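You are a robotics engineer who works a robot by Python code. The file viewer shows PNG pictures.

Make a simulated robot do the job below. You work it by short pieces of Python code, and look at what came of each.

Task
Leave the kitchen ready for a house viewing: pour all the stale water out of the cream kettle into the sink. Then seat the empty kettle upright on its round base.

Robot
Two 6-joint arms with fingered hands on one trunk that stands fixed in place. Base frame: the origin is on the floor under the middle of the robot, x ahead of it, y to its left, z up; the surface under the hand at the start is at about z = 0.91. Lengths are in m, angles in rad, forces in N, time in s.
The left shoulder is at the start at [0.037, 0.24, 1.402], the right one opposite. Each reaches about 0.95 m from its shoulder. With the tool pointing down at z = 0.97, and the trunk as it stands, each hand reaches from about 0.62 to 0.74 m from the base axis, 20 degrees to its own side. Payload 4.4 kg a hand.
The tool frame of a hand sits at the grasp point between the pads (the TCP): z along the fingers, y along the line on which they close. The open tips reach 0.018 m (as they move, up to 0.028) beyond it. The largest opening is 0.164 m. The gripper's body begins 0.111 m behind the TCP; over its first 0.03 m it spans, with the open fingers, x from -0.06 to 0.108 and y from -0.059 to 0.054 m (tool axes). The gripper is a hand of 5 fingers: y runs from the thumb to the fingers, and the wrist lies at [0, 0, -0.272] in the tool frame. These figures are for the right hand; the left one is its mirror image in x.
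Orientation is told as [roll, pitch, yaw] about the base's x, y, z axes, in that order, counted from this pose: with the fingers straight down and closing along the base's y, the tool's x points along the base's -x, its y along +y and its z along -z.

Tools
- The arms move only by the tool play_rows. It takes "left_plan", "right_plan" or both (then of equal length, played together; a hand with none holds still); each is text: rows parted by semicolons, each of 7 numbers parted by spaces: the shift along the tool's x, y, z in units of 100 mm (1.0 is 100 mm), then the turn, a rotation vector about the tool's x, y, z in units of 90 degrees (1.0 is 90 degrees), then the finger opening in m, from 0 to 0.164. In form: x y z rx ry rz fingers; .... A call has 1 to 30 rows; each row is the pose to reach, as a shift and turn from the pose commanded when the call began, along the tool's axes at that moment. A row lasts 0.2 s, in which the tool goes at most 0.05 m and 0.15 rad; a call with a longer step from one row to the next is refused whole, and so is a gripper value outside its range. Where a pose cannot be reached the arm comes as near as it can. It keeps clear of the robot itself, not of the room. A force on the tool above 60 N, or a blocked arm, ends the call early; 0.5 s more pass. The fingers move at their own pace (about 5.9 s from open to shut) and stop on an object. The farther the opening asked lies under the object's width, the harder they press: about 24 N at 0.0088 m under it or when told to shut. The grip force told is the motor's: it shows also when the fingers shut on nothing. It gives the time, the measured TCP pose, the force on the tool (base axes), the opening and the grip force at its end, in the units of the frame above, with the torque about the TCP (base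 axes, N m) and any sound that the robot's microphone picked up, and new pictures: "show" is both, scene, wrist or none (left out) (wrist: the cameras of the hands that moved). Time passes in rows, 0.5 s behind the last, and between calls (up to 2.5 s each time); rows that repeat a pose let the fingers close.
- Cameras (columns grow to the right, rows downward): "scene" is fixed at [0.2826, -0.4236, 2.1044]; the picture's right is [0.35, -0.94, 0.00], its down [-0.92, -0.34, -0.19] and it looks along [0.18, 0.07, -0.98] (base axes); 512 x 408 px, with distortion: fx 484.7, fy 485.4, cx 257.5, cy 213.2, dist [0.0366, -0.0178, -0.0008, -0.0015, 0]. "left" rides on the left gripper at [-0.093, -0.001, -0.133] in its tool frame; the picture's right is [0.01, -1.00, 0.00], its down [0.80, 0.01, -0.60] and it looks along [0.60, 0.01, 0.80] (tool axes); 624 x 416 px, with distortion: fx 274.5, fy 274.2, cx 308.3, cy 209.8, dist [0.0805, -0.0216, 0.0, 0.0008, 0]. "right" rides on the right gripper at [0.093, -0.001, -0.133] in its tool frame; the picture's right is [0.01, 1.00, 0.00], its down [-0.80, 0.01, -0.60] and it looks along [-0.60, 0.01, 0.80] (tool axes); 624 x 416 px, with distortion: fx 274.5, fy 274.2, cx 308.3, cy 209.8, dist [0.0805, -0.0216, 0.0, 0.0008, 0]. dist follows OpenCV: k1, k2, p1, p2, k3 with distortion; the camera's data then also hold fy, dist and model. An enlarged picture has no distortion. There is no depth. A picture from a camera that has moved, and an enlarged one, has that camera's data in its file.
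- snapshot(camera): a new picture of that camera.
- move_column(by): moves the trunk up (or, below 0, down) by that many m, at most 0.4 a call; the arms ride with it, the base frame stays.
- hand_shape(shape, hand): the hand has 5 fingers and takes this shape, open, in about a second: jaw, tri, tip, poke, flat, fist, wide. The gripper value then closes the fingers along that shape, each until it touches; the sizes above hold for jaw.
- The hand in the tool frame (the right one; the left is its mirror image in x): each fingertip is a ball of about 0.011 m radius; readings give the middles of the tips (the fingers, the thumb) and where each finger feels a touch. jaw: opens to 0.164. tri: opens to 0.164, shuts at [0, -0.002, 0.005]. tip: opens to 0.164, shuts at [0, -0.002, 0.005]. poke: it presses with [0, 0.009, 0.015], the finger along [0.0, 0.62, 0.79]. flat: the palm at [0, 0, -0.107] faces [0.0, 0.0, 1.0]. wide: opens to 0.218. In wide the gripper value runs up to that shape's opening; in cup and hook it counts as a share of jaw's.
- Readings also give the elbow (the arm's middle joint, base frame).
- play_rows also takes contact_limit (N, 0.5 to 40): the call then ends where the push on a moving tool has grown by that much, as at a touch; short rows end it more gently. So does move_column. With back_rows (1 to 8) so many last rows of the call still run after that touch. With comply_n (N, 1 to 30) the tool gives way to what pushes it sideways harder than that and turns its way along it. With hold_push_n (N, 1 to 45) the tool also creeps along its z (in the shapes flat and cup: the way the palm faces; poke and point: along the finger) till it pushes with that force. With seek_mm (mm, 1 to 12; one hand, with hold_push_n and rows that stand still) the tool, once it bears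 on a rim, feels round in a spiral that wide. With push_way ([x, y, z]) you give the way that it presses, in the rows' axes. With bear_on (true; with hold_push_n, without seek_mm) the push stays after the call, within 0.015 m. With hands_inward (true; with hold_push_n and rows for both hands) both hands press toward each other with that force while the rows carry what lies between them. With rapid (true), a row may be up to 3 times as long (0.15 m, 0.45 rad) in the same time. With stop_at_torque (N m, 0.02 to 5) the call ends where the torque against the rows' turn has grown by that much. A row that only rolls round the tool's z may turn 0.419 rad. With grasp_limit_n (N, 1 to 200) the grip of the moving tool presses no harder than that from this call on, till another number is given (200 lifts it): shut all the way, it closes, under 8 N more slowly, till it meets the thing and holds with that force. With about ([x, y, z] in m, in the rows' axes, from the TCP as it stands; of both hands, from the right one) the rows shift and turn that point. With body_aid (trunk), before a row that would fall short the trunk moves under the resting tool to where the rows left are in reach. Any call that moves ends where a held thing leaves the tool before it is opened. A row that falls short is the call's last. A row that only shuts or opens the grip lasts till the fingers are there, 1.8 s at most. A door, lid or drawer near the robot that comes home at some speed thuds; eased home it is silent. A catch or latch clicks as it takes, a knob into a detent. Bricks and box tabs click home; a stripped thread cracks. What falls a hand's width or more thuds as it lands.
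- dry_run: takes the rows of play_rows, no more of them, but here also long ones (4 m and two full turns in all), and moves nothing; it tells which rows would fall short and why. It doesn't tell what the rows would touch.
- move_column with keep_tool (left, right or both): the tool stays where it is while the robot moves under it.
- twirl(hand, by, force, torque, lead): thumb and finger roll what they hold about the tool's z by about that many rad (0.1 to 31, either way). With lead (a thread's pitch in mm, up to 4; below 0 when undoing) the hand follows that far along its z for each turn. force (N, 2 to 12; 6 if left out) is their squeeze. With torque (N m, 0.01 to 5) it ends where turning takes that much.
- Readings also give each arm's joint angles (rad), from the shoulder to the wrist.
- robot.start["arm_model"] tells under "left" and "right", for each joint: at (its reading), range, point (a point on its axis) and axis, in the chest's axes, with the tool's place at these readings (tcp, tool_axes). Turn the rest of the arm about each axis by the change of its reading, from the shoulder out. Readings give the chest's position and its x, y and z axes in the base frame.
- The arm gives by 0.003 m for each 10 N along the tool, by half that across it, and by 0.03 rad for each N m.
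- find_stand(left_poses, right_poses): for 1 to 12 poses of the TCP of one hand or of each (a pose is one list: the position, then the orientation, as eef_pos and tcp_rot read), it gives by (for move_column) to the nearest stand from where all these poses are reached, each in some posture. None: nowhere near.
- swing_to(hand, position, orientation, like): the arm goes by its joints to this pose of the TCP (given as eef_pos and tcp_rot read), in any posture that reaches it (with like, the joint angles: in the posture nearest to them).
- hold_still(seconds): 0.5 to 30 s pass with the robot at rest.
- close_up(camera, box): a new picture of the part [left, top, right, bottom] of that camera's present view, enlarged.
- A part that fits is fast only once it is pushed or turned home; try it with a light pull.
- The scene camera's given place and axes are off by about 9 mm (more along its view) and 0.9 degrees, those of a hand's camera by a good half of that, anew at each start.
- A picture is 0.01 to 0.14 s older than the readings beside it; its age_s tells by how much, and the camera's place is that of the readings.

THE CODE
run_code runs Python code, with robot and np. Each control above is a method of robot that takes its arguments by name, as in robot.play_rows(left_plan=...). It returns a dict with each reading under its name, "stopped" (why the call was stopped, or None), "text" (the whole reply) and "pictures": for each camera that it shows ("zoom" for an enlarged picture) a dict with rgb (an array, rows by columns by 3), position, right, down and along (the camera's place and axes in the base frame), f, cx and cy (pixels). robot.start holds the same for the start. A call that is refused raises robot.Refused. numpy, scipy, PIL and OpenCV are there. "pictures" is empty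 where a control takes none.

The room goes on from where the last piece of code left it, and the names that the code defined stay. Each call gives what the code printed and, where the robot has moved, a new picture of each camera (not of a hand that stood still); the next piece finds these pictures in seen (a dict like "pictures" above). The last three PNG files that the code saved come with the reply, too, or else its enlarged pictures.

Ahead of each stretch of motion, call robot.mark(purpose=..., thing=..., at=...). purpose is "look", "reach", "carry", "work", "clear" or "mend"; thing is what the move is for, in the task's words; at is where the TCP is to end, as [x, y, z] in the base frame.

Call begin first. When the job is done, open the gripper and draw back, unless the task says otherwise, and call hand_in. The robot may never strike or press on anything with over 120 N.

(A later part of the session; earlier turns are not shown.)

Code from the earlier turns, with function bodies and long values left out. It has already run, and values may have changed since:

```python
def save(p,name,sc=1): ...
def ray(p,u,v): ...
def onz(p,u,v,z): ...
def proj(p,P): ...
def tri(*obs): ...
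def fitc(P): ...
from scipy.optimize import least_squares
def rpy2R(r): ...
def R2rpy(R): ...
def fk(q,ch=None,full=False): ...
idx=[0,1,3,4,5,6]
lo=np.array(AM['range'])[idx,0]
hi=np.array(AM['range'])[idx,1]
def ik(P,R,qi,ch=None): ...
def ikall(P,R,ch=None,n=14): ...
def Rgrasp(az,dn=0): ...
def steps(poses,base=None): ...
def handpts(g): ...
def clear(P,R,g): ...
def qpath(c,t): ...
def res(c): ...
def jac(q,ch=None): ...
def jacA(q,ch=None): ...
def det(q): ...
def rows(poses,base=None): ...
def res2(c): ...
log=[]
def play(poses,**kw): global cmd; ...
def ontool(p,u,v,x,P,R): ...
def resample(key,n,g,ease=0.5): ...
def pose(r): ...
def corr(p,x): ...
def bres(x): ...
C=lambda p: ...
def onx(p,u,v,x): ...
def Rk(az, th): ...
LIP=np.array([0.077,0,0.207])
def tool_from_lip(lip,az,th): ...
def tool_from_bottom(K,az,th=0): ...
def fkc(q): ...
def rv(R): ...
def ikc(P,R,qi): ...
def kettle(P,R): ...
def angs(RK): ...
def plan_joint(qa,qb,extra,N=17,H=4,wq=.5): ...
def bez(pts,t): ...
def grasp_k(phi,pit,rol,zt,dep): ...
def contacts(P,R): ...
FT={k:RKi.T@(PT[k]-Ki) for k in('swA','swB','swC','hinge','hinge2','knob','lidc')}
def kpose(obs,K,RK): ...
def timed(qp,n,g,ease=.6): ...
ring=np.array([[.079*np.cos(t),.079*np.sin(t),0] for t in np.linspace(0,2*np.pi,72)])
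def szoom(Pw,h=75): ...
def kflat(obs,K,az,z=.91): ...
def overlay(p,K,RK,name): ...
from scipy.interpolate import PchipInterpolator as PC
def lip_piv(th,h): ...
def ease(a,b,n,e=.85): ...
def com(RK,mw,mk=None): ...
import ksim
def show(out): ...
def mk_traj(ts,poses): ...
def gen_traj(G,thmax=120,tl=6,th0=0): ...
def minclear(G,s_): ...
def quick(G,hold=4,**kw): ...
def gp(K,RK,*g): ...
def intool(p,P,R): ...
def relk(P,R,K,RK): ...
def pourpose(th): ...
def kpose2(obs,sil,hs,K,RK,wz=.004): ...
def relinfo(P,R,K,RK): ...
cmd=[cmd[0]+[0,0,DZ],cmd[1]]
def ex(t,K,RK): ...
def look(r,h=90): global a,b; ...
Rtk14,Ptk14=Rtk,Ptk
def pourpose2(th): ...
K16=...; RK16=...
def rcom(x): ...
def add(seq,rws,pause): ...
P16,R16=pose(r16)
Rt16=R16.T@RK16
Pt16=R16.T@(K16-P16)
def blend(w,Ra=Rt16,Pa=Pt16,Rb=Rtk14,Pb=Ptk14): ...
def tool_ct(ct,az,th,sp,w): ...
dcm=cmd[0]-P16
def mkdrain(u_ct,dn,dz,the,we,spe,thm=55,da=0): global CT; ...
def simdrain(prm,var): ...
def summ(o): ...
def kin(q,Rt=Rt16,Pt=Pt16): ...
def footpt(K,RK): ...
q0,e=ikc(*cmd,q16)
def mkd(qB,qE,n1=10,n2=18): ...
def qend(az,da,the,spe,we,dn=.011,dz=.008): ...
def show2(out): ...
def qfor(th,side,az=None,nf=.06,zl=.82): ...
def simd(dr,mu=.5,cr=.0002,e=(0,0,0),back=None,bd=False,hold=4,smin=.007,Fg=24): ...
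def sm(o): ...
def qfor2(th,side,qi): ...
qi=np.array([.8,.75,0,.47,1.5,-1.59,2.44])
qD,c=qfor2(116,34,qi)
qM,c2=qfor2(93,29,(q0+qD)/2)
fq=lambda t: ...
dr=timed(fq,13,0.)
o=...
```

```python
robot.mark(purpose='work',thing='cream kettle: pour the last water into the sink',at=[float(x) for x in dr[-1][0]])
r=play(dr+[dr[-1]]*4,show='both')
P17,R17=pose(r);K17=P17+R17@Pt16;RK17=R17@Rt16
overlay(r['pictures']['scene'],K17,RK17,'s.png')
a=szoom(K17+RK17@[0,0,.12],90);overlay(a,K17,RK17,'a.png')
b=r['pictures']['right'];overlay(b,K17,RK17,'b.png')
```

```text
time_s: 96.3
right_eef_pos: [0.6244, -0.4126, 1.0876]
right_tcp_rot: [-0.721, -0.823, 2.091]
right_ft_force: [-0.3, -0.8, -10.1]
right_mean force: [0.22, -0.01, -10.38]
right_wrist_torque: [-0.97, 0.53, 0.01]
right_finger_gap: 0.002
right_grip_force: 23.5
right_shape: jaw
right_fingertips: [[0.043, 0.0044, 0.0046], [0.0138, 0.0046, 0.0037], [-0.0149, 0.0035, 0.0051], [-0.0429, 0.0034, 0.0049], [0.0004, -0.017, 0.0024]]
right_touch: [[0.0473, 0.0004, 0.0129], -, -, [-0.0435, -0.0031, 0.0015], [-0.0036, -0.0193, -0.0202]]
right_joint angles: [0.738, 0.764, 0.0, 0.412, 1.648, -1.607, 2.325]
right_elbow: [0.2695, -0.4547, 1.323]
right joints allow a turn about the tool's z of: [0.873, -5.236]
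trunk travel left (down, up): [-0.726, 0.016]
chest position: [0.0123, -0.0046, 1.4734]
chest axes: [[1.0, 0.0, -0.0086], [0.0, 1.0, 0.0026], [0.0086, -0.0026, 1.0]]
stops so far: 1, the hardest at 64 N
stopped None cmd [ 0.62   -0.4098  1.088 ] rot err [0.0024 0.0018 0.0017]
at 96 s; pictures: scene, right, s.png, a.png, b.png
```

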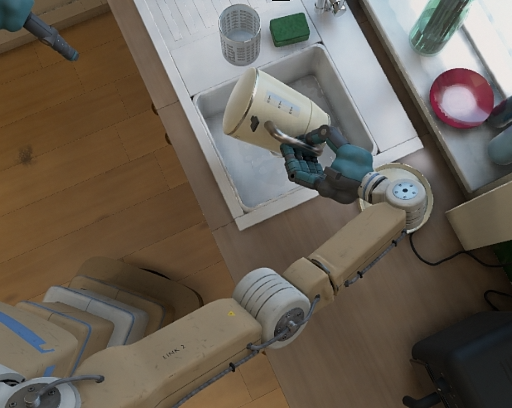

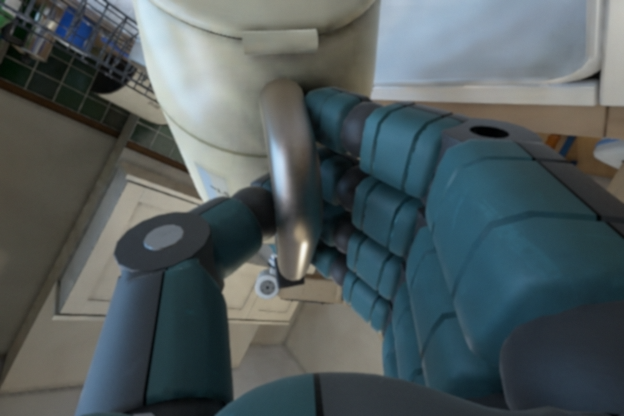

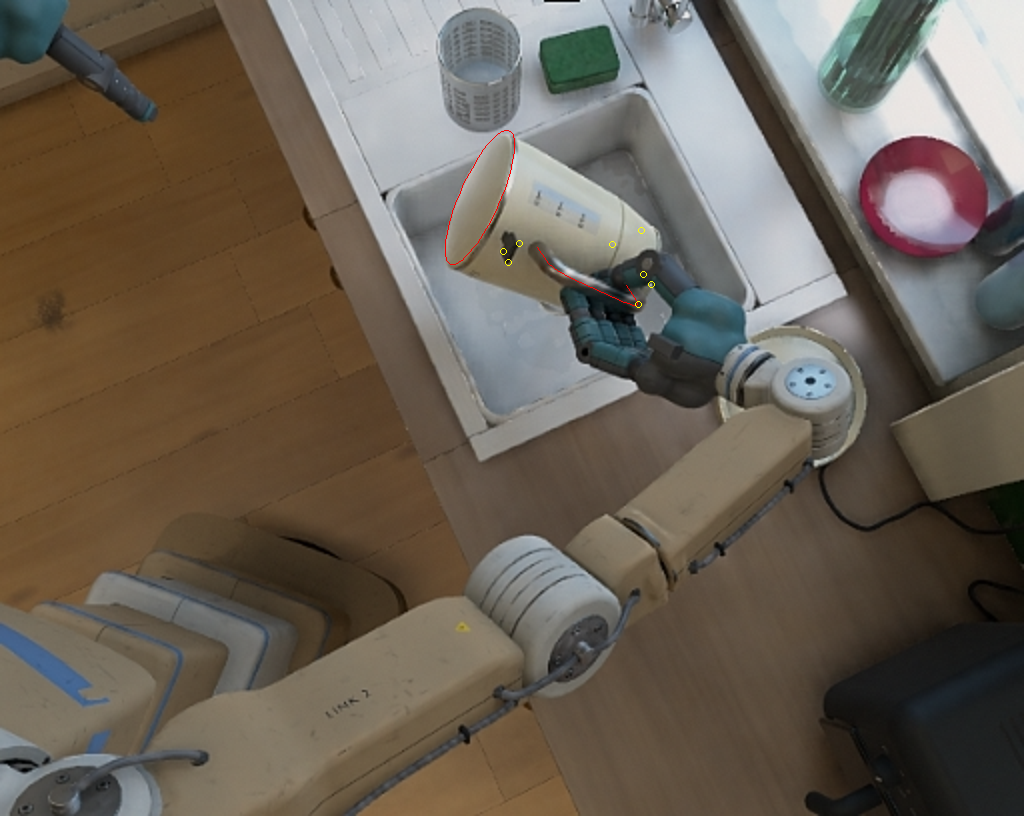

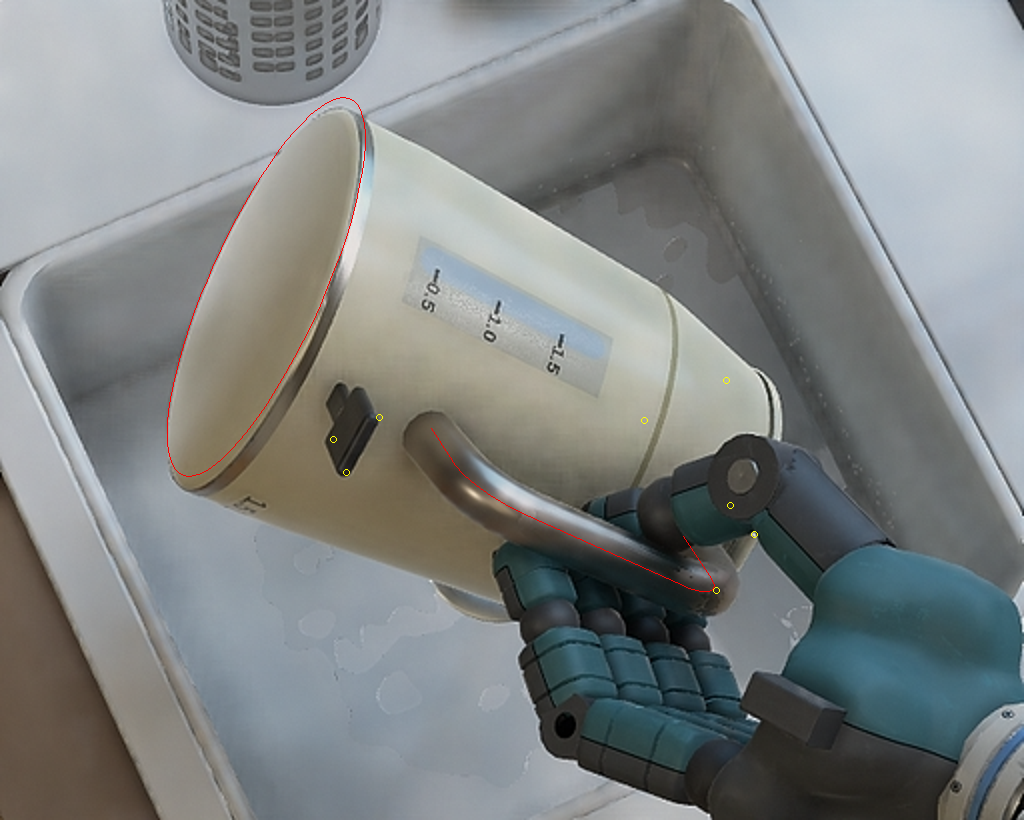

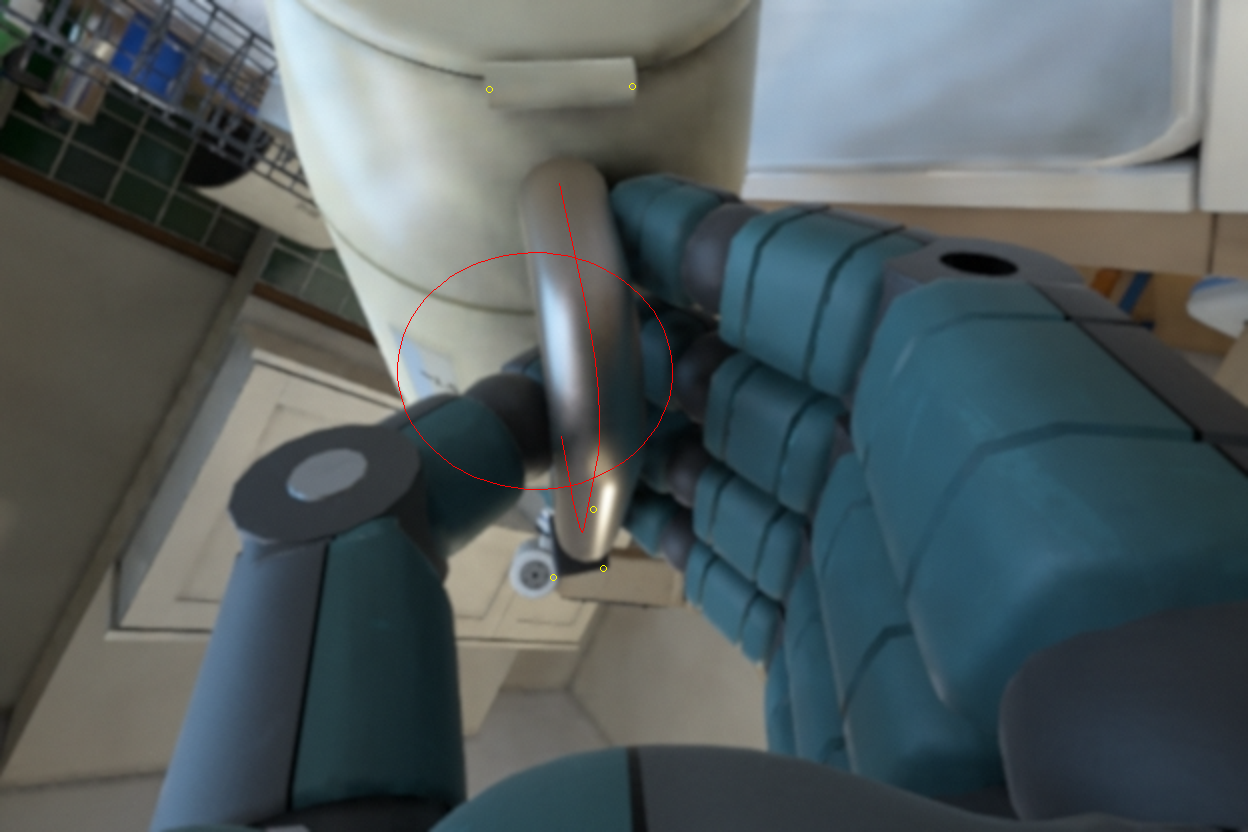

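```python
a=szoom(K17+RK17@[0,0,.12],90);overlay(a,K17,RK17,'a.png')
b=robot.snapshot(camera='right');print(b['text'][:300]);b=b['pictures']['right'];overlay(b,K17,RK17,'b.png')
print('tilt',np.degrees(np.arccos(RK17[2,2])),'up in tool',R17[2],R16[2])
def Rup(pitch,roll): # tool frame with up vector given: pitch = elevation of tool z, roll = elevation of tool y
    up=np.array([np.cos(np.radians(pitch))*np.cos(np.radians(roll)),np.sin(np.radians(roll)),np.sin(np.radians(pitch))*np.cos(np.radians(roll))])
    y=np.array([0,1.,0]);e1=np.cross(y,up);e1/=np.linalg.norm(e1);e2=np.cross(up,e1);return np.array([e1,e2,up])
def pr(R): return np.degrees(np.arctan2(R[2,2],R[2,0])),np.degrees(np.arcsin(R[2,1]))
print(pr(R17),pr(R16))
def qs(keys,ts,mu,cr=.0002,hold=5):
    f=PC(ts,np.array(keys,float));P=np.array([0,0,2.]);tt=np.arange(0,ts[-1]+.01,.1)
    seq=[(t,(P,Rup(*f(min(t,ts[-1]))))) for t in tt];seq.append((tt[-1]+hold,seq[-1][1]));R=seq[0][1][1]
    return ksim.sim(mk_traj([x[0] for x in seq],[x[1] for x in seq]),seq[-1][0],P+R@Pt16,R@Rt16,mw=0,mk=1.07,mu=mu,creep=cr,every=.5,s0=.008,smin=.007,back=True,floor=False,rim=False)
for mu in(.5,1.):
    o=qs([pr(R17),(-90,-20),(-40,-15),(10,-18)],[0,2.5,4.5,7],mu)
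    for x in o[:16]+o[-1:]:
        print(np.round(pr(x['R'])),end=' ');show([x])
```

```text
taken
tilt 116.13140906398797 up in tool [-0.7332 -0.4489 -0.5108] [-0.2055 -0.087  -0.9748]
(np.float64(-145.1358678114212), np.float64(-26.67370086115224)) (np.float64(-101.90601185354356), np.float64(-4.990184318040622))
[-145.  -27.]  0.0 tilt 115.7 side  34.0 | phi -13.5 u_z -29.0 u_y   6.1 bar [-30. -11. -13.] s 7.9 F 4 mw 0.00 Tv
[-135.  -25.]  0.5 tilt 104.2 side  33.9 | phi -12.0 u_z -31.1 u_y   5.0 bar [-30.  -9. -13.] s 7.0 F 19 mw 0.00 1B 1t 4v Tv
[-124.  -24.]  1.0 tilt  94.4 side  34.0 | phi -12.2 u_z -31.1 u_y   5.1 bar [-30.  -9. -13.] s 7.0 F 20 mw 0.00 1B 1t 4v Tv
[-113.  -23.]  1.5 tilt  84.2 side  33.6 | phi -12.2 u_z -31.0 u_y   5.1 bar [-30.  -9. -13.] s 7.0 F 20 mw 0.00 1B 1t 4v Tv
[-101.  -21.]  2.0 tilt  73.8 side  32.7 | phi -12.1 u_z -30.8 u_y   5.0 bar [-30.  -9. -13.] s 7.0 F 21 mw 0.00 1B 1t 4v Tv
[-90. -20.]  2.5 tilt  63.2 side  31.2 | phi -12.0 u_z -30.5 u_y   4.8 bar [-30.  -9. -13.] s 7.0 F 21 mw 0.00 1B 1t 4v Tv
[-77. -18.]  3.0 tilt  52.1 side  28.9 | phi -11.9 u_z -29.7 u_y   4.4 bar [-30.  -9. -13.] s 7.0 F 21 mw 0.00 1B 1t 4v Tv
[-64. -17.]  3.5 tilt  45.2 side  14.3 | phi  -3.3 u_z -19.2 u_y  -6.6 bar [-32.  -5. -21.] s 7.0 F 12 mw 0.00 1t 4v Tv
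[-52. -16.]  4.0 tilt  43.5 side   4.4 | phi   2.7 u_z  -6.6 u_y -12.8 bar [-36.   2. -28.] s 7.0 F 6 mw 0.00 2t 4v Tv
[-40. -15.]  4.5 tilt  35.4 side   4.3 | phi  -0.5 u_z  -3.2 u_y -13.5 bar [-35.   3. -30.] s 7.0 F 3 mw 0.00 2t 4v Tt Tv
[-29. -15.]  5.0 tilt  30.2 side   3.3 | phi  -2.3 u_z   2.4 u_y -15.0 bar [-32.   5. -32.] s 7.0 F 5 mw 0.00 2t 4B 4v Tt Tv
[-18. -15.]  5.5 tilt  20.5 side   2.1 | phi  -2.5 u_z   2.8 u_y -15.0 bar [-32.   5. -32.] s 7.0 F 5 mw 0.00 2t 4B 4v Tt Tv
[ -8. -16.]  6.0 tilt  11.9 side   1.6 | phi  -2.8 u_z   3.9 u_y -15.1 bar [-31.   5. -32.] s 7.0 F 5 mw 0.00 2t 4B 4v Tt Tv
[  1. -17.]  6.5 tilt   4.5 side   1.9 | phi  -3.1 u_z   5.4 u_y -15.0 bar [-31.   5. -32.] s 7.0 F 6 mw 0.00 2t 4B 4v Tt Tv
[ 10. -18.]  7.0 tilt   4.3 side   2.9 | phi  -3.4 u_z   6.6 u_y -15.0 bar [-30.   5. -32.] s 7.0 F 6 mw 0.00 2t 4B 4v Tt Tv
[ 10. -18.]  7.5 tilt   3.9 side   2.9 | phi  -3.6 u_z   7.3 u_y -14.9 bar [-30.   5. -32.] s 7.0 F 7 mw 0.00 2t 4B 4v Tt Tv
[ 10. -18.] 12.0 tilt   4.0 side   3.9 | phi  -6.4 u_z  10.8 u_y -14.2 bar [-28.   6. -32.] s 7.0 F 9 mw 0.00 2t 4B 4v Tt Tv
[-145.  -27.]  0.0 tilt 115.7 side  34.0 | phi -13.5 u_z -29.0 u_y   6.1 bar [-30. -11. -13.] s 7.9 F 4 mw 0.00 Tv
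[-135.  -25.]  0.5 tilt 104.3 side  33.7 | phi -11.6 u_z -30.6 u_y   4.4 bar [-30.  -9. -13.] s 7.0 F 19 mw 0.00 1B 1t 4v Tv
[-124.  -24.]  1.0 tilt  94.6 side  33.6 | phi -11.7 u_z -30.7 u_y   4.5 bar [-30.  -9. -13.] s 7.0 F 19 mw 0.00 1B 1t 4v Tv
[-113.  -23.]  1.5 tilt  84.4 side  33.1 | phi -11.7 u_z -30.6 u_y   4.5 bar [-30.  -9. -13.] s 7.0 F 20 mw 0.00 1B 1t 4v Tv
[-101.  -21.]  2.0 tilt  73.9 side  32.1 | phi -11.6 u_z -30.4 u_y   4.4 bar [-30.  -9. -13.] s 7.0 F 20 mw 0.00 1B 1t 4v Tv
[-90. -20.]  2.5 tilt  63.3 side  30.6 | phi -11.5 u_z -30.1 u_y   4.2 bar [-30.  -9. -13.] s 7.0 F 20 mw 0.00 1B 1t 4v Tv
[-77. -18.]  3.0 tilt  52.1 side  28.3 | phi -11.4 u_z -29.6 u_y   3.9 bar [-31.  -9. -14.] s 7.0 F 20 mw 0.00 1B 1t 4v Tv
[-64. -17.]  3.5 tilt  40.5 side  25.3 | phi -11.2 u_z -28.9 u_y   3.5 bar [-31.  -9. -14.] s 7.0 F 19 mw 0.00 1B 1t 4v Tv
[-52. -16.]  4.0 tilt  30.6 side  17.5 | phi  -7.6 u_z -24.1 u_y  -1.2 bar [-32.  -7. -18.] s 7.0 F 19 mw 0.00 1t 4v Tv
[-40. -15.]  4.5 tilt  43.3 side   1.3 | phi   2.0 u_z   5.1 u_y -17.0 bar [-29.   5. -33.] s 7.0 F 15 mw 0.00 2t 4B 4v Tt Tv
[-29. -15.]  5.0 tilt  32.6 side   0.3 | phi   1.6 u_z   4.8 u_y -16.5 bar [-30.   5. -32.] s 7.0 F 7 mw 0.00 2t 4B 4v Tt Tv
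[-18. -15.]  5.5 tilt  22.6 side  -0.1 | phi   1.4 u_z   4.9 u_y -16.1 bar [-30.   5. -32.] s 7.0 F 8 mw 0.00 2t 4B 4v Tt Tv
[ -8. -16.]  6.0 tilt  13.2 side   0.0 | phi   1.1 u_z   5.3 u_y -15.9 bar [-30.   5. -32.] s 7.0 F 8 mw 0.00 2t 4B 4v Tt Tv
[  1. -17.]  6.5 tilt   4.6 side   0.8 | phi   0.8 u_z   5.7 u_y -15.8 bar [-29.   5. -32.] s 7.0 F 8 mw 0.00 2t 4B 4v Tt Tv
[ 10. -18.]  7.0 tilt   4.0 side   2.3 | phi   0.4 u_z   6.2 u_y -15.8 bar [-29.   5. -32.] s 7.0 F 8 mw 0.00 2t 4B 4v Tt Tv
[ 10. -18.]  7.5 tilt   3.6 side   2.3 | phi   0.0 u_z   6.7 u_y -15.8 bar [-29.   5. -32.] s 7.0 F 9 mw 0.00 2t 4B 4v Tt Tv
[ 10. -18.] 12.0 tilt   3.0 side   3.0 | phi  -3.3 u_z   9.9 u_y -15.0 bar [-28.   6. -32.] s 7.0 F 11 mw 0.00 2t 4B 4v Tt Tv
at 96 s; pictures: a.png, b.png
```

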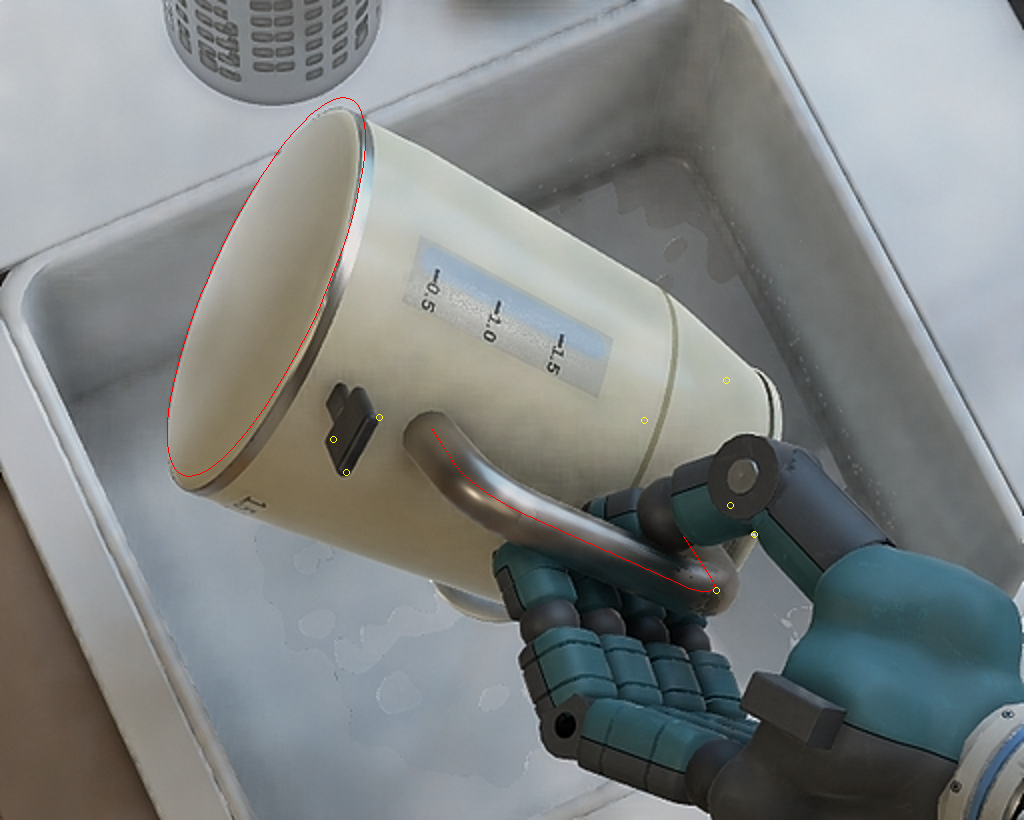

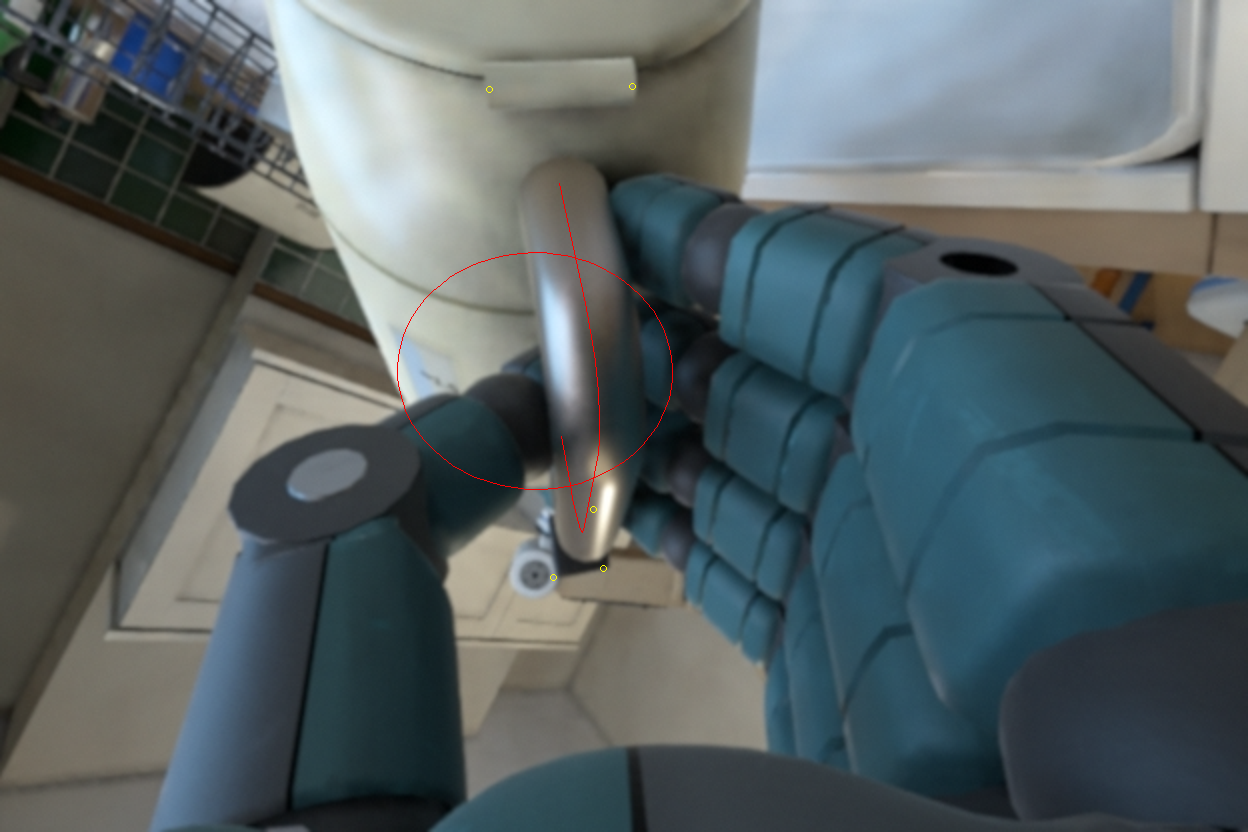

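```python
def qs(keys,ts,mu,cr=.0002,hold=5,every=.1,smin=.007):
    f=PC(ts,np.array(keys,float));P=np.array([0,0,2.]);tt=np.arange(0,ts[-1]+.01,.1)
    seq=[(t,(P,Rup(*f(min(t,ts[-1]))))) for t in tt];seq.append((tt[-1]+hold,seq[-1][1]));R=seq[0][1][1]
    return ksim.sim(mk_traj([x[0] for x in seq],[x[1] for x in seq]),seq[-1][0],P+R@Pt16,R@Rt16,mw=0,mk=1.07,mu=mu,creep=cr,every=every,s0=.008,smin=smin,back=True,floor=False,rim=False)
def wmax(o):
    rel=[x['R'].T@x['RK'] for x in o];return max(np.degrees(np.linalg.norm(rv(rel[i].T@rel[i+1])))*10 for i in range(4,len(o)-1))
for r1,r2,r3 in[(-5,-12,-16),(0,-8,-10),(-8,-18,-22),(-12,-25,-25)]:
  for mu,smin in((.5,.007),(1.,.007),(1.,.0045)):
    o=qs([pr(R17),(-102,-8),(-75,r1),(-45,r2),(0,r3)],[0,2,3.3,4.8,7],mu,hold=12,smin=smin)
    print((r1,r2,r3),mu,smin,'wmax %.0f'%wmax(o),sm(o[55]),sm(o[75]),sm(o[130]),sm(o[-1]),o[-1]['con'])
```

```text
(-5, -12, -16) 0.5 0.007 wmax 69 [ 33  3| -3   3 -15 s 7.0 F 4] [  7  2| -4   7 -15 s 7.0 F 6] [ 10  4| -7  10 -14 s 7.0 F 8] [ 13  5|-10  13 -13 s 7.0 F10] 2t 4B 4v Tt Tv
(-5, -12, -16) 1.0 0.007 wmax 143 [ 33 -1|  1   3 -16 s 7.0 F 8] [  5  0| -0   5 -16 s 7.0 F 7] [  8  2| -4   8 -15 s 7.0 F 8] [ 12  4| -8  12 -14 s 7.0 F10] 2t 4B 4v Tt Tv
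(-5, -12, -16) 1.0 0.0045 wmax 121 [ 31  1|  1   1 -15 s 4.5 F 7] [  3  1| -1   3 -15 s 4.5 F 8] [  7  3| -5   7 -14 s 4.5 F10] [ 11  5|-10  10 -13 s 4.5 F11] 2t 4B 4v Tt Tv
(0, -8, -10) 0.5 0.007 wmax 66 [ 34  0| -5   3 -14 s 7.0 F 2] [ 11 -1| -9  10 -13 s 7.0 F 5] [ 14  1|-14  14 -13 s 7.0 F 8] [ 17  3|-19  17 -13 s 7.0 F 8] 2t 2v 4B 4v Tt Tv
(0, -8, -10) 1.0 0.007 wmax 126 [ 35  2| -6   4 -13 s 7.0 F 3] [  8 -3| -7   7 -14 s 7.0 F 2] [ 12 -0|-11  12 -13 s 7.0 F 6] [ 16  2|-16  15 -13 s 7.0 F 8] 2t 4B 4v Tt Tv
(0, -8, -10) 1.0 0.0045 wmax 128 [ 32 -1| -3   2 -13 s 4.5 F 4] [  6 -3| -5   4 -14 s 4.5 F 5] [  9 -1|-11   9 -13 s 4.5 F 7] [ 13  2|-17  13 -12 s 4.5 F 8] 2t 4B 4v Tt Tv
(-8, -18, -22) 0.5 0.007 wmax 70 [ 29  4|  3  -0 -17 s 7.0 F 7] [  5  5|  2   2 -17 s 7.0 F 8] [  7  6| -0   5 -16 s 7.0 F10] [ 10  7| -3   8 -15 s 7.0 F12] 2t 4B 4v Tt Tv
(-8, -18, -22) 1.0 0.007 wmax 149 [ 32  2|  5   3 -18 s 7.0 F 8] [  6  4|  5   4 -17 s 7.0 F 9] [  9  5|  3   8 -17 s 7.0 F12] [ 12  7|  1  10 -15 s 7.0 F13] 2t 4B 4v Tt Tv
(-8, -18, -22) 1.0 0.0045 wmax 142 [ 31  4|  2   1 -17 s 4.5 F 9] [  6  6|  2   2 -16 s 4.5 F10] [  9  7| -0   6 -15 s 4.5 F12] [ 11  8| -3   8 -14 s 4.5 F14] 2t 4B 4v Tt Tv
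(-12, -25, -25) 0.5 0.007 wmax 67 [ 28  6|  7  -2 -18 s 7.0 F 8] [  7  7|  6   1 -18 s 7.0 F 8] [  9  7|  5   5 -18 s 7.0 F11] [ 12  8|  5   8 -17 s 7.0 F14] 2t 4B 4v Tt Tv
(-12, -25, -25) 1.0 0.007 wmax 121 [ 31  5|  7   2 -19 s 7.0 F10] [  7  6|  7   3 -19 s 7.0 F10] [  9  6|  7   6 -18 s 7.0 F12] [ 13  7|  7  10 -17 s 7.0 F13] 2t 4B 4v Tv
(-12, -25, -25) 1.0 0.0045 wmax 109 [ 30  7|  5   1 -18 s 4.5 F12] [  8  8|  4   2 -17 s 4.5 F11] [  9  8|  4   5 -17 s 4.5 F13] [ 12  9|  3   8 -16 s 4.5 F14] 2t 4B 4v Tv
at 96 s; pictures: none, as the robot has not moved
```

```python
o=qs([pr(R17),(-102,-8),(-75,-8),(-45,-17),(0,-18)],[0,2,3.3,4.8,7],1.,hold=3)
x=o[-1];RtU=x['R'].T@x['RK'];PtU=x['R'].T@(x['K']-x['P']);show([x]);print(PtU,Ptk14)
Rtk,Ptk=RtU,PtU
BASE=np.array([.643,-.676,.922])
for az in(-25,-30,-35,-40,-45,-55):
    P,R=tool_from_bottom(BASE+[0,0,.0],az,3);q,e=ikc(P,R,np.array([.02,.54,0,1.48,1.74,.67,.68]))
    P2,R2=tool_from_bottom(BASE+[0,0,.06],az,10);q2,e2=ikc(P2,R2,q)
    print(az,q.round(2),round(e,4),P.round(3),np.round(pr(R)),'|',q2.round(2),round(e2,4))
```

```text
10.0 tilt   6.8 side   1.5 | phi   2.2 u_z   6.6 u_y -16.4 bar [-29.   5. -32.] s 7.0 F 10 mw 0.00 2t 4B 4v Tt Tv
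[-0.1618  0.0451  0.0745] [-0.1514  0.0984  0.0135]
-25 [-0.09  0.64  0.    1.31  1.27  0.44  1.29] 0.0 [ 0.565 -0.643  1.085] [  4. -16.] | [-0.12  0.82  0.    1.56  2.25  0.39  0.47] 0.0
-30 [-0.07  0.58  0.    1.34  1.47  0.49  1.03] 0.0 [ 0.568 -0.636  1.085] [  4. -16.] | [-0.09  0.76  0.    1.59  2.32  0.51  0.33] 0.0
-35 [-0.04  0.53  0.    1.36  1.6   0.56  0.84] 0.0 [ 0.572 -0.63   1.085] [  4. -16.] | [-0.05  0.7   0.    1.61  2.33  0.61  0.24] 0.0
-40 [-0.    0.47  0.    1.36  1.67  0.64  0.71] 0.0 [ 0.576 -0.624  1.085] [  4. -16.] | [-0.    0.63  0.    1.6   2.32  0.72  0.19] 0.0
-45 [0.05 0.42 0.   1.33 1.7  0.73 0.63] 0.0 [ 0.581 -0.618  1.085] [  4. -16.] | [0.05 0.57 0.   1.59 2.27 0.81 0.15] 0.0
-55 [0.17 0.34 0.   1.23 1.7  0.92 0.54] 0.0 [ 0.592 -0.608  1.085] [  4. -16.] | [0.17 0.46 0.   1.5  2.16 0.98 0.13] 0.0
at 96 s; pictures: none, as the robot has not moved
```

```python
qS,e=ikc(*cmd,qD)
PH,RH=tool_from_bottom(BASE+[0,0,.07],-35,11);qH,e=ikc(PH,RH,np.array([-.05,.7,0,1.6,2.3,.61,.24]));print(qH,pr(RH))
rollf=PC([-150,-145,-120,-102,-75,-45,0,20],[-28,-26.7,-18,-11,-8,-16,-17,-17])
def zmin(P,R,Rt,Pt): return (P+R@Pt+ring@(R@Rt).T)[:,2].min()
def plan2(qa,qb,N=25,H=5,wq=.35):
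    T=np.linspace(0,1,N)
    def qp(c,t):
        q=qa+(qb-qa)*t;q[idx]+=np.sin(np.pi*t*np.arange(1,H+1))@c.reshape(H,6);return q
    p0,p1=pr(fkc(qa)[1])[0],pr(fkc(qb)[1])[0]
    def f(c,w):
        Q=[qp(c,t) for t in T];F=[fkc(q) for q in Q];r=[]
        for i in range(1,N):
            P,R=F[i];p,ro=pr(R)
            r+=list((P-F[i-1][0])*6)+list(rv(F[i-1][1].T@R))+list((Q[i]-Q[i-1])*wq)
            r+=list(np.maximum(lo+[.1,.1,.3,.1,.12,.1]-Q[i][idx],0)*5)+list(np.maximum(Q[i][idx]-hi+.1,0)*5)
            pt=p0+(p1-p0)*T[i];r+=list((R[2]-Rup(pt,rollf(pt))[2])*w)
            r.append((ro-rollf(np.clip(p,-150,20)))*.03*(w<1))
            z=zmin(P,R,Rt16,Pt16) if p<-80 else min(zmin(P,R,Rt16,Pt16),zmin(P,R,RtU,PtU),zmin(P,R,Rtk14,Ptk14)+.01)
            r.append(max(np.interp(p,[-110,-80],[.945,.965])-z,0)*20)
        return np.array(r)
    c=least_squares(f,np.zeros(6*H),max_nfev=15,args=(2,)).x
    c=least_squares(f,c,max_nfev=30,args=(.1,)).x
    return lambda t:qp(c,t)
qp=plan2(qS,qH)
for t in np.linspace(0,1,21):
    q=qp(t);P,R=fkc(q);K,RK=kettle(P,R);print('%.2f'%t,q.round(2),P.round(3),np.round(pr(R)),'z %.3f %.3f %.3f'%(zmin(P,R,Rt16,Pt16),zmin(P,R,RtU,PtU),zmin(P,R,Rtk14,Ptk14)),K.round(3),(K+RK@LIP).round(3),angs(RK).round(0))
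```

```text
[-0.0438  0.7259  0.      1.6359  2.4265  0.6391  0.1818] (np.float64(-4.6029120844187705), np.float64(-16.497703530655212))
0.00 [ 0.73  0.76  0.    0.42  1.65 -1.6   2.33] [ 0.62  -0.41   1.088] [-145.  -27.] z 1.019 1.086 1.088 [ 0.547 -0.252  1.148] [ 0.691 -0.286  0.983] [ 75.  27. 135.]
0.05 [ 0.76  0.79  0.    0.49  1.52 -1.65  2.37] [ 0.615 -0.422  1.1  ] [-138.  -25.] z 1.006 1.081 1.093 [ 0.534 -0.263  1.144] [ 0.674 -0.307  0.979] [ 79.  34. 135.]
0.10 [ 0.79  0.81  0.    0.55  1.39 -1.7   2.4 ] [ 0.611 -0.438  1.112] [-130.  -22.] z 0.991 1.072 1.097 [ 0.521 -0.28   1.138] [ 0.659 -0.336  0.975] [ 83.  41. 136.]
0.15 [ 0.81  0.82  0.    0.62  1.25 -1.75  2.4 ] [ 0.606 -0.455  1.123] [-122.  -19.] z 0.977 1.060 1.096 [ 0.506 -0.301  1.129] [ 0.645 -0.371  0.972] [ 88.  49. 137.]
0.20 [ 0.83  0.82  0.    0.7   1.12 -1.8   2.38] [ 0.603 -0.472  1.135] [-114.  -16.] z 0.966 1.047 1.093 [ 0.49  -0.328  1.12 ] [ 0.635 -0.408  0.973] [ 93.  58. 137.]
0.25 [ 0.83  0.83  0.    0.81  1.   -1.85  2.34] [ 0.601 -0.489  1.148] [-106.  -13.] z 0.959 1.035 1.089 [ 0.476 -0.359  1.111] [ 0.631 -0.445  0.979] [ 98.  66. 137.]
0.30 [ 0.8   0.84  0.    0.94  0.92 -1.86  2.29] [ 0.6   -0.504  1.161] [-98. -11.] z 0.957 1.025 1.082 [ 0.466 -0.393  1.102] [ 0.635 -0.479  0.989] [ 99.  74. 132.]
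0.35 [ 0.74  0.86  0.    1.1   0.88 -1.85  2.25] [ 0.599 -0.519  1.172] [-90.  -9.] z 0.959 1.012 1.070 [ 0.462 -0.428  1.091] [ 0.645 -0.511  1.001] [ 87.  81. 115.]
0.40 [ 0.65  0.91  0.    1.25  0.88 -1.78  2.21] [ 0.599 -0.535  1.18 ] [-82.  -9.] z 0.963 0.999 1.055 [ 0.464 -0.463  1.077] [ 0.662 -0.539  1.015] [35. 83. 58.]
0.45 [ 0.53  0.98  0.    1.39  0.92 -1.65  2.18] [ 0.598 -0.551  1.186] [-74. -10.] z 0.970 0.986 1.037 [ 0.472 -0.498  1.063] [ 0.681 -0.563  1.03 ] [ 1. 77. 20.]
0.50 [ 0.41  1.07  0.    1.49  0.99 -1.46  2.15] [ 0.598 -0.567  1.191] [-65. -11.] z 0.980 0.975 1.019 [ 0.487 -0.529  1.049] [ 0.702 -0.579  1.048] [-4. 70. 10.]
0.55 [ 0.28  1.15  0.    1.54  1.09 -1.23  2.08] [ 0.6   -0.581  1.194] [-58. -13.] z 0.994 0.968 1.004 [ 0.506 -0.555  1.038] [ 0.723 -0.589  1.067] [-3. 62.  7.]
0.60 [ 0.16  1.22  0.    1.55  1.21 -0.97  1.98] [ 0.603 -0.594  1.197] [-50. -15.] z 1.009 0.965 0.991 [ 0.53  -0.576  1.029] [ 0.742 -0.594  1.087] [ 1. 54.  6.]
0.65 [ 0.06  1.26  0.    1.53  1.35 -0.72  1.82] [ 0.605 -0.607  1.198] [-41. -16.] z 1.025 0.964 0.979 [ 0.556 -0.593  1.021] [ 0.758 -0.599  1.11 ] [ 3. 46.  5.]
0.70 [-0.03  1.25  0.    1.5   1.52 -0.5   1.62] [ 0.604 -0.619  1.196] [-32. -17.] z 1.038 0.966 0.970 [ 0.582 -0.607  1.014] [ 0.769 -0.607  1.131] [ 4. 37.  4.]
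0.75 [-0.1   1.21  0.    1.49  1.7  -0.3   1.37] [ 0.601 -0.628  1.19 ] [-23. -17.] z 1.046 0.968 0.962 [ 0.606 -0.618  1.006] [ 0.773 -0.619  1.15 ] [ 2. 29.  2.]
0.80 [-0.14  1.13  0.    1.5   1.89 -0.12  1.11] [ 0.596 -0.634  1.182] [-15. -17.] z 1.050 0.972 0.956 [ 0.626 -0.629  1.001] [ 0.773 -0.637  1.166] [-2. 21.  1.]
0.85 [-0.16  1.03  0.    1.52  2.06  0.06  0.85] [ 0.593 -0.638  1.176] [ -9. -17.] z 1.054 0.979 0.955 [ 0.642 -0.641  0.999] [ 0.769 -0.661  1.179] [-8. 15.  0.]
0.90 [-0.14  0.92  0.    1.56  2.21  0.24  0.61] [ 0.592 -0.642  1.174] [ -4. -17.] z 1.059 0.986 0.956 [ 0.653 -0.656  1.001] [ 0.762 -0.69   1.19 ] [-16.  11.   0.]
0.95 [-0.1   0.82  0.    1.6   2.33  0.43  0.39] [ 0.593 -0.646  1.172] [ -3. -17.] z 1.060 0.988 0.957 [ 0.654 -0.671  1.001] [ 0.752 -0.719  1.193] [-26.   9.   0.]
1.00 [-0.04  0.73  0.    1.64  2.43  0.64  0.18] [ 0.591 -0.643  1.165] [ -5. -16.] z 1.050 0.977 0.948 [ 0.643 -0.676  0.992] [ 0.737 -0.742  1.181] [-35.  11.   0.]
at 96 s; pictures: none, as the robot has not moved
```

```python
ret1=timed(lambda t:qp(.72*t),27,0.,ease=.55);print(steps(ret1).max(0))
def sim17(dr,mu,cr=.0002,hold=3):
    seq=[(0,(P17,R17)),(.3,(P17,R17))];add(seq,[(P,R) for P,R,g in dr],hold)
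    return ksim.sim(mk_traj([x[0] for x in seq],[x[1] for x in seq]),seq[-1][0],K17,RK17,mw=0,mk=1.07,mu=mu,creep=cr,every=.1,s0=.008,smin=.007,back=True)
for mu in(.3,.6,1,1.5):
    o=sim17(ret1,mu);print(mu,'wmax %.0f'%wmax(o),'zmin %.3f'%min((x['K']+ring@x['RK'].T)[:,2].min() for x in o),sm(o[58]),sm(o[-1]),o[-1]['con'])
print(robot.dry_run(right_plan=rows(ret1))['text'])
```

```text
[0.0155 0.1351]
0.3 wmax 77 zmin 0.955 [ 29  4| -1   2 -16 s 7.0 F 6] [ 30  5| -1   3 -15 s 7.0 F 6] 2t 4B 4v Tt Tv
0.6 wmax 108 zmin 0.956 [ 29  4| -0   2 -16 s 7.0 F 6] [ 30  4| -1   3 -16 s 7.0 F 7] 2t 4B 4v Tt Tv
1 wmax 149 zmin 0.956 [ 32  2|  2   5 -16 s 7.0 F 9] [ 33  3|  1   5 -16 s 7.0 F 9] 2t 4B 4v Tt Tv
1.5 wmax 191 zmin 0.957 [ 32  4|  0   5 -16 s 7.0 F 4] [ 33  5| -0   6 -15 s 7.0 F 9] 2t 4B 4v Tt Tv
every row is in reach
right fingertips at the last pose, as now bent (base frame): [[0.628, -0.638, 1.228], [0.615, -0.629, 1.203], [0.602, -0.621, 1.18], [0.589, -0.612, 1.155], [0.608, -0.605, 1.199]]
at 96 s; pictures: scene
```

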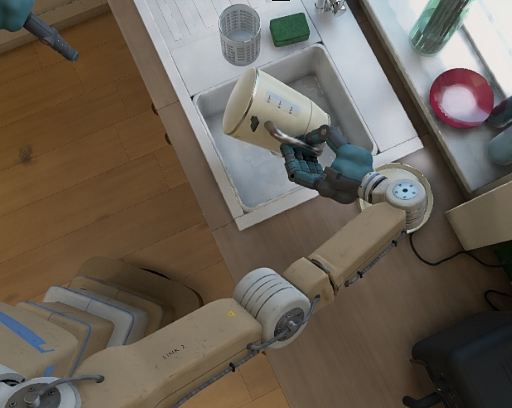

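```python
h=robot.hold_still(seconds=1.5);print([l for l in h['text'].split('\n') if 'force' in l or 'touch' in l or 'time' in l or 'gap' in l])
robot.mark(purpose='carry',thing='empty cream kettle to its round base',at=[float(x) for x in ret1[-1][0]])
r=play(ret1)
P18,R18=pose(r);look(r,90)
```

```text
['time_s: 97.8', 'left_ft_force: [0.9, 1.6, 0.1]', 'left_mean force: [-0.06, -0.03, 0.36]', 'left_finger_gap: 0.1637', 'left_grip_force: 0.0', 'right_ft_force: [-0.4, 0.2, -10.4]', 'right_mean force: [-0.26, -0.1, -10.55]', 'right_finger_gap: 0.0', 'right_grip_force: 24.4', 'right_touch: [[0.047, 0.0016, 0.0143], -, -, [-0.0444, -0.0034, 0.0011], [-0.0027, -0.0197, -0.0197]]']
time_s: 103.7
right_eef_pos: [0.6046, -0.6212, 1.1938]
right_tcp_rot: [-0.594, 0.992, 2.53]
right_ft_force: [-0.6, 0.8, -10.3]
right_wrist_torque: [-0.27, 0.31, 0.0]
right_finger_gap: 0.0
right_grip_force: 24.1
right_shape: jaw
right_fingertips: [[0.0428, 0.0011, 0.0049], [0.0133, 0.0004, 0.005], [-0.0143, 0.0011, 0.0047], [-0.0425, 0.0009, 0.0048], [0.0001, -0.0152, 0.0018]]
right_touch: [-, [0.0165, -0.0059, 0.0043], -, [-0.0452, 0.0097, -0.0233], [0.0056, -0.019, -0.0229]]
right_joint angles: [-0.08, 1.257, 0.0, 1.52, 1.581, -0.394, 1.557]
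right_elbow: [0.0331, -0.5777, 1.3656]
right joints allow a turn about the tool's z of: [1.396, -4.538]
trunk travel left (down, up): [-0.726, 0.016]
chest position: [0.0093, -0.0054, 1.4739]
chest axes: [[1.0, 0.0, -0.0069], [0.0, 1.0, 0.004], [0.0069, -0.004, 1.0]]
stops so far: 1, the hardest at 64 N
stopped None cmd [ 0.6033 -0.6225  1.1937] rot err [ 0.0102 -0.0059 -0.    ]
rigid kettle [ 0.5942 -0.6086  1.0107] [ 3.9126 33.5534  3.619 ] lip [ 0.7731 -0.6095  1.1404]
at 104 s; pictures: scene, right, a.png, b.png
```

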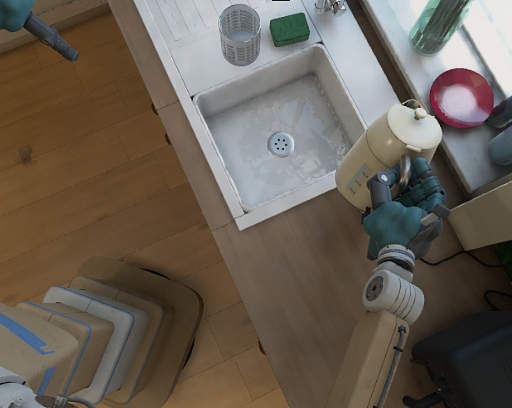

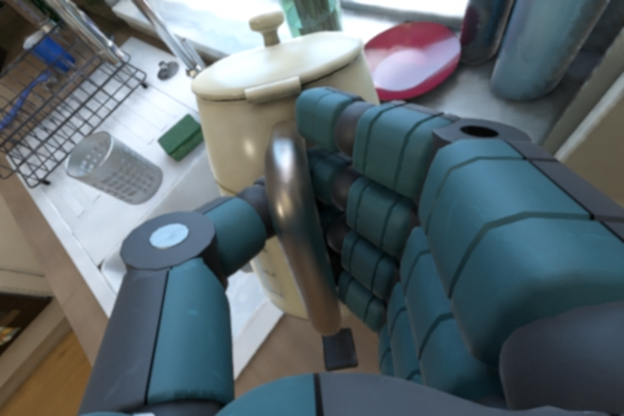

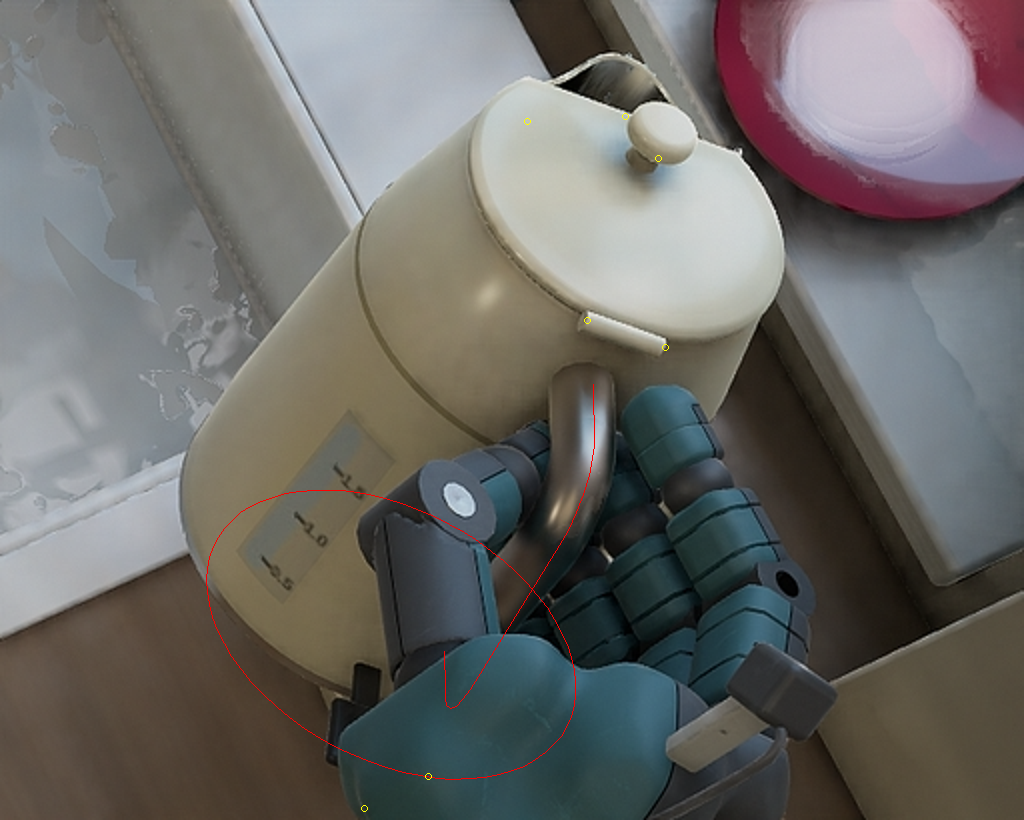

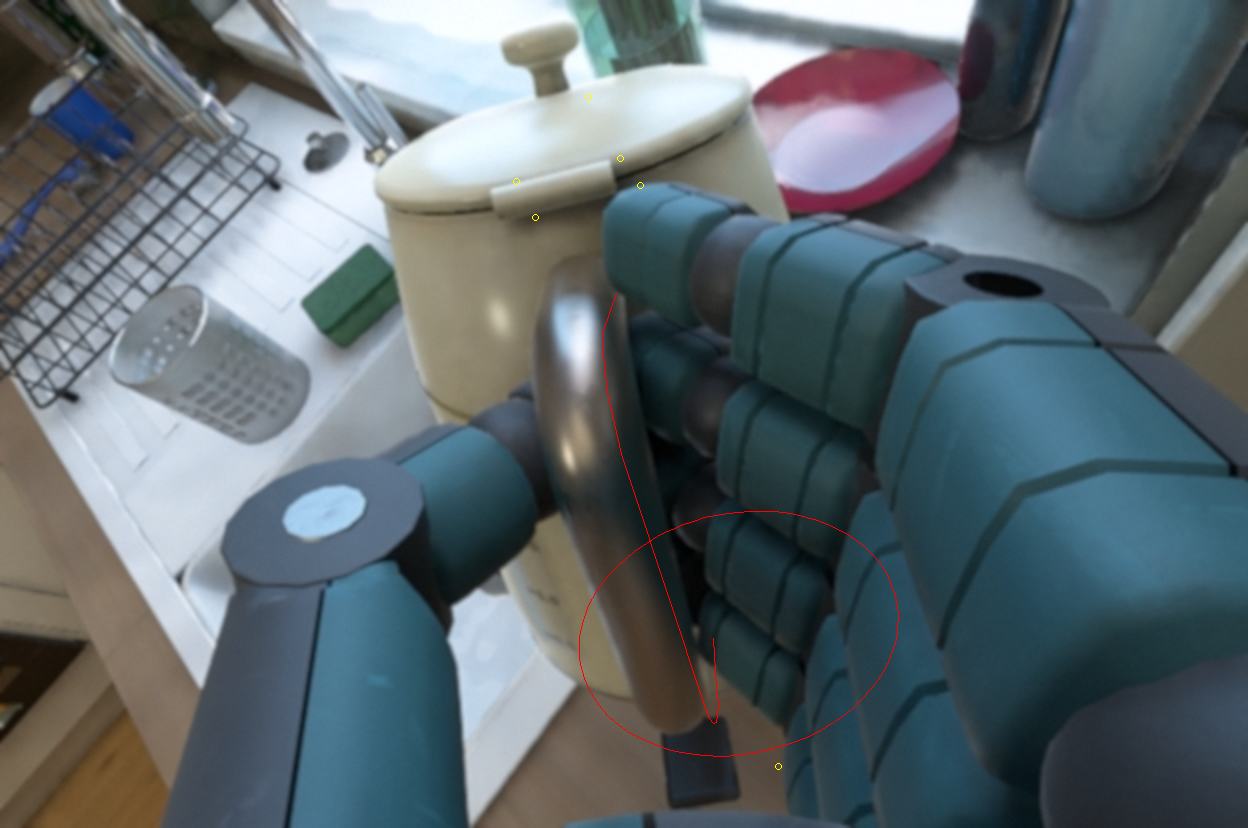

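```python
print(FT)
K,RK=kettle(P18,R18)
obs=[('hinge2',a,583,319),('hinge',a,662,347),('knob',a,663,131),('lidc',a,527,77),('spout',a,622,55),('hinge2',b,494,204),('hinge',b,614,176),('knob',b,539,42)]
sil=[(a,222,390),(a,300,296),(b,405,310),(b,520,610),(b,775,170)]
hs=[(b,532,350),(b,590,590),(b,625,690),(a,550,420),(a,615,400)]
K18,RK18,c=kpose2(obs,sil,hs,K,RK,.02);print(K18,angs(RK18),c);relinfo(P18,R18,K18,RK18)
overlay(a,K18,RK18,'a.png');overlay(b,K18,RK18,'b.png')
com=K18+RK18@ksim.CK;print('pred torque',np.cross(com-P18,[0,0,-10.5]))
```

```text
{'swA': array([-0.1273, -0.0125,  0.022 ]), 'swB': array([-0.1273,  0.011 ,  0.0226]), 'swC': array([-0.0993, -0.0125,  0.0216]), 'hinge': array([-0.0624, -0.014 ,  0.2094]), 'hinge2': array([-0.0624,  0.0139,  0.2095]), 'knob': array([ 0.0121, -0.0001,  0.232 ]), 'lidc': array([0.0409, 0.0403, 0.2125]), 'spout': array([0.077 , 0.    , 0.2065])}
[ 0.6222 -0.5833  1.0164] [ 7.4297 23.8797  9.2978] 4.088694244467019
 0.0 tilt  25.5 side   8.5 | phi  -4.1 u_z  -2.6 u_y -12.2 bar [-33.  -1. -29.] s 0.0 F 0 mw 0.00 
pred torque [-0.2984  0.3735  0.    ]
at 104 s; pictures: a.png, b.png
```

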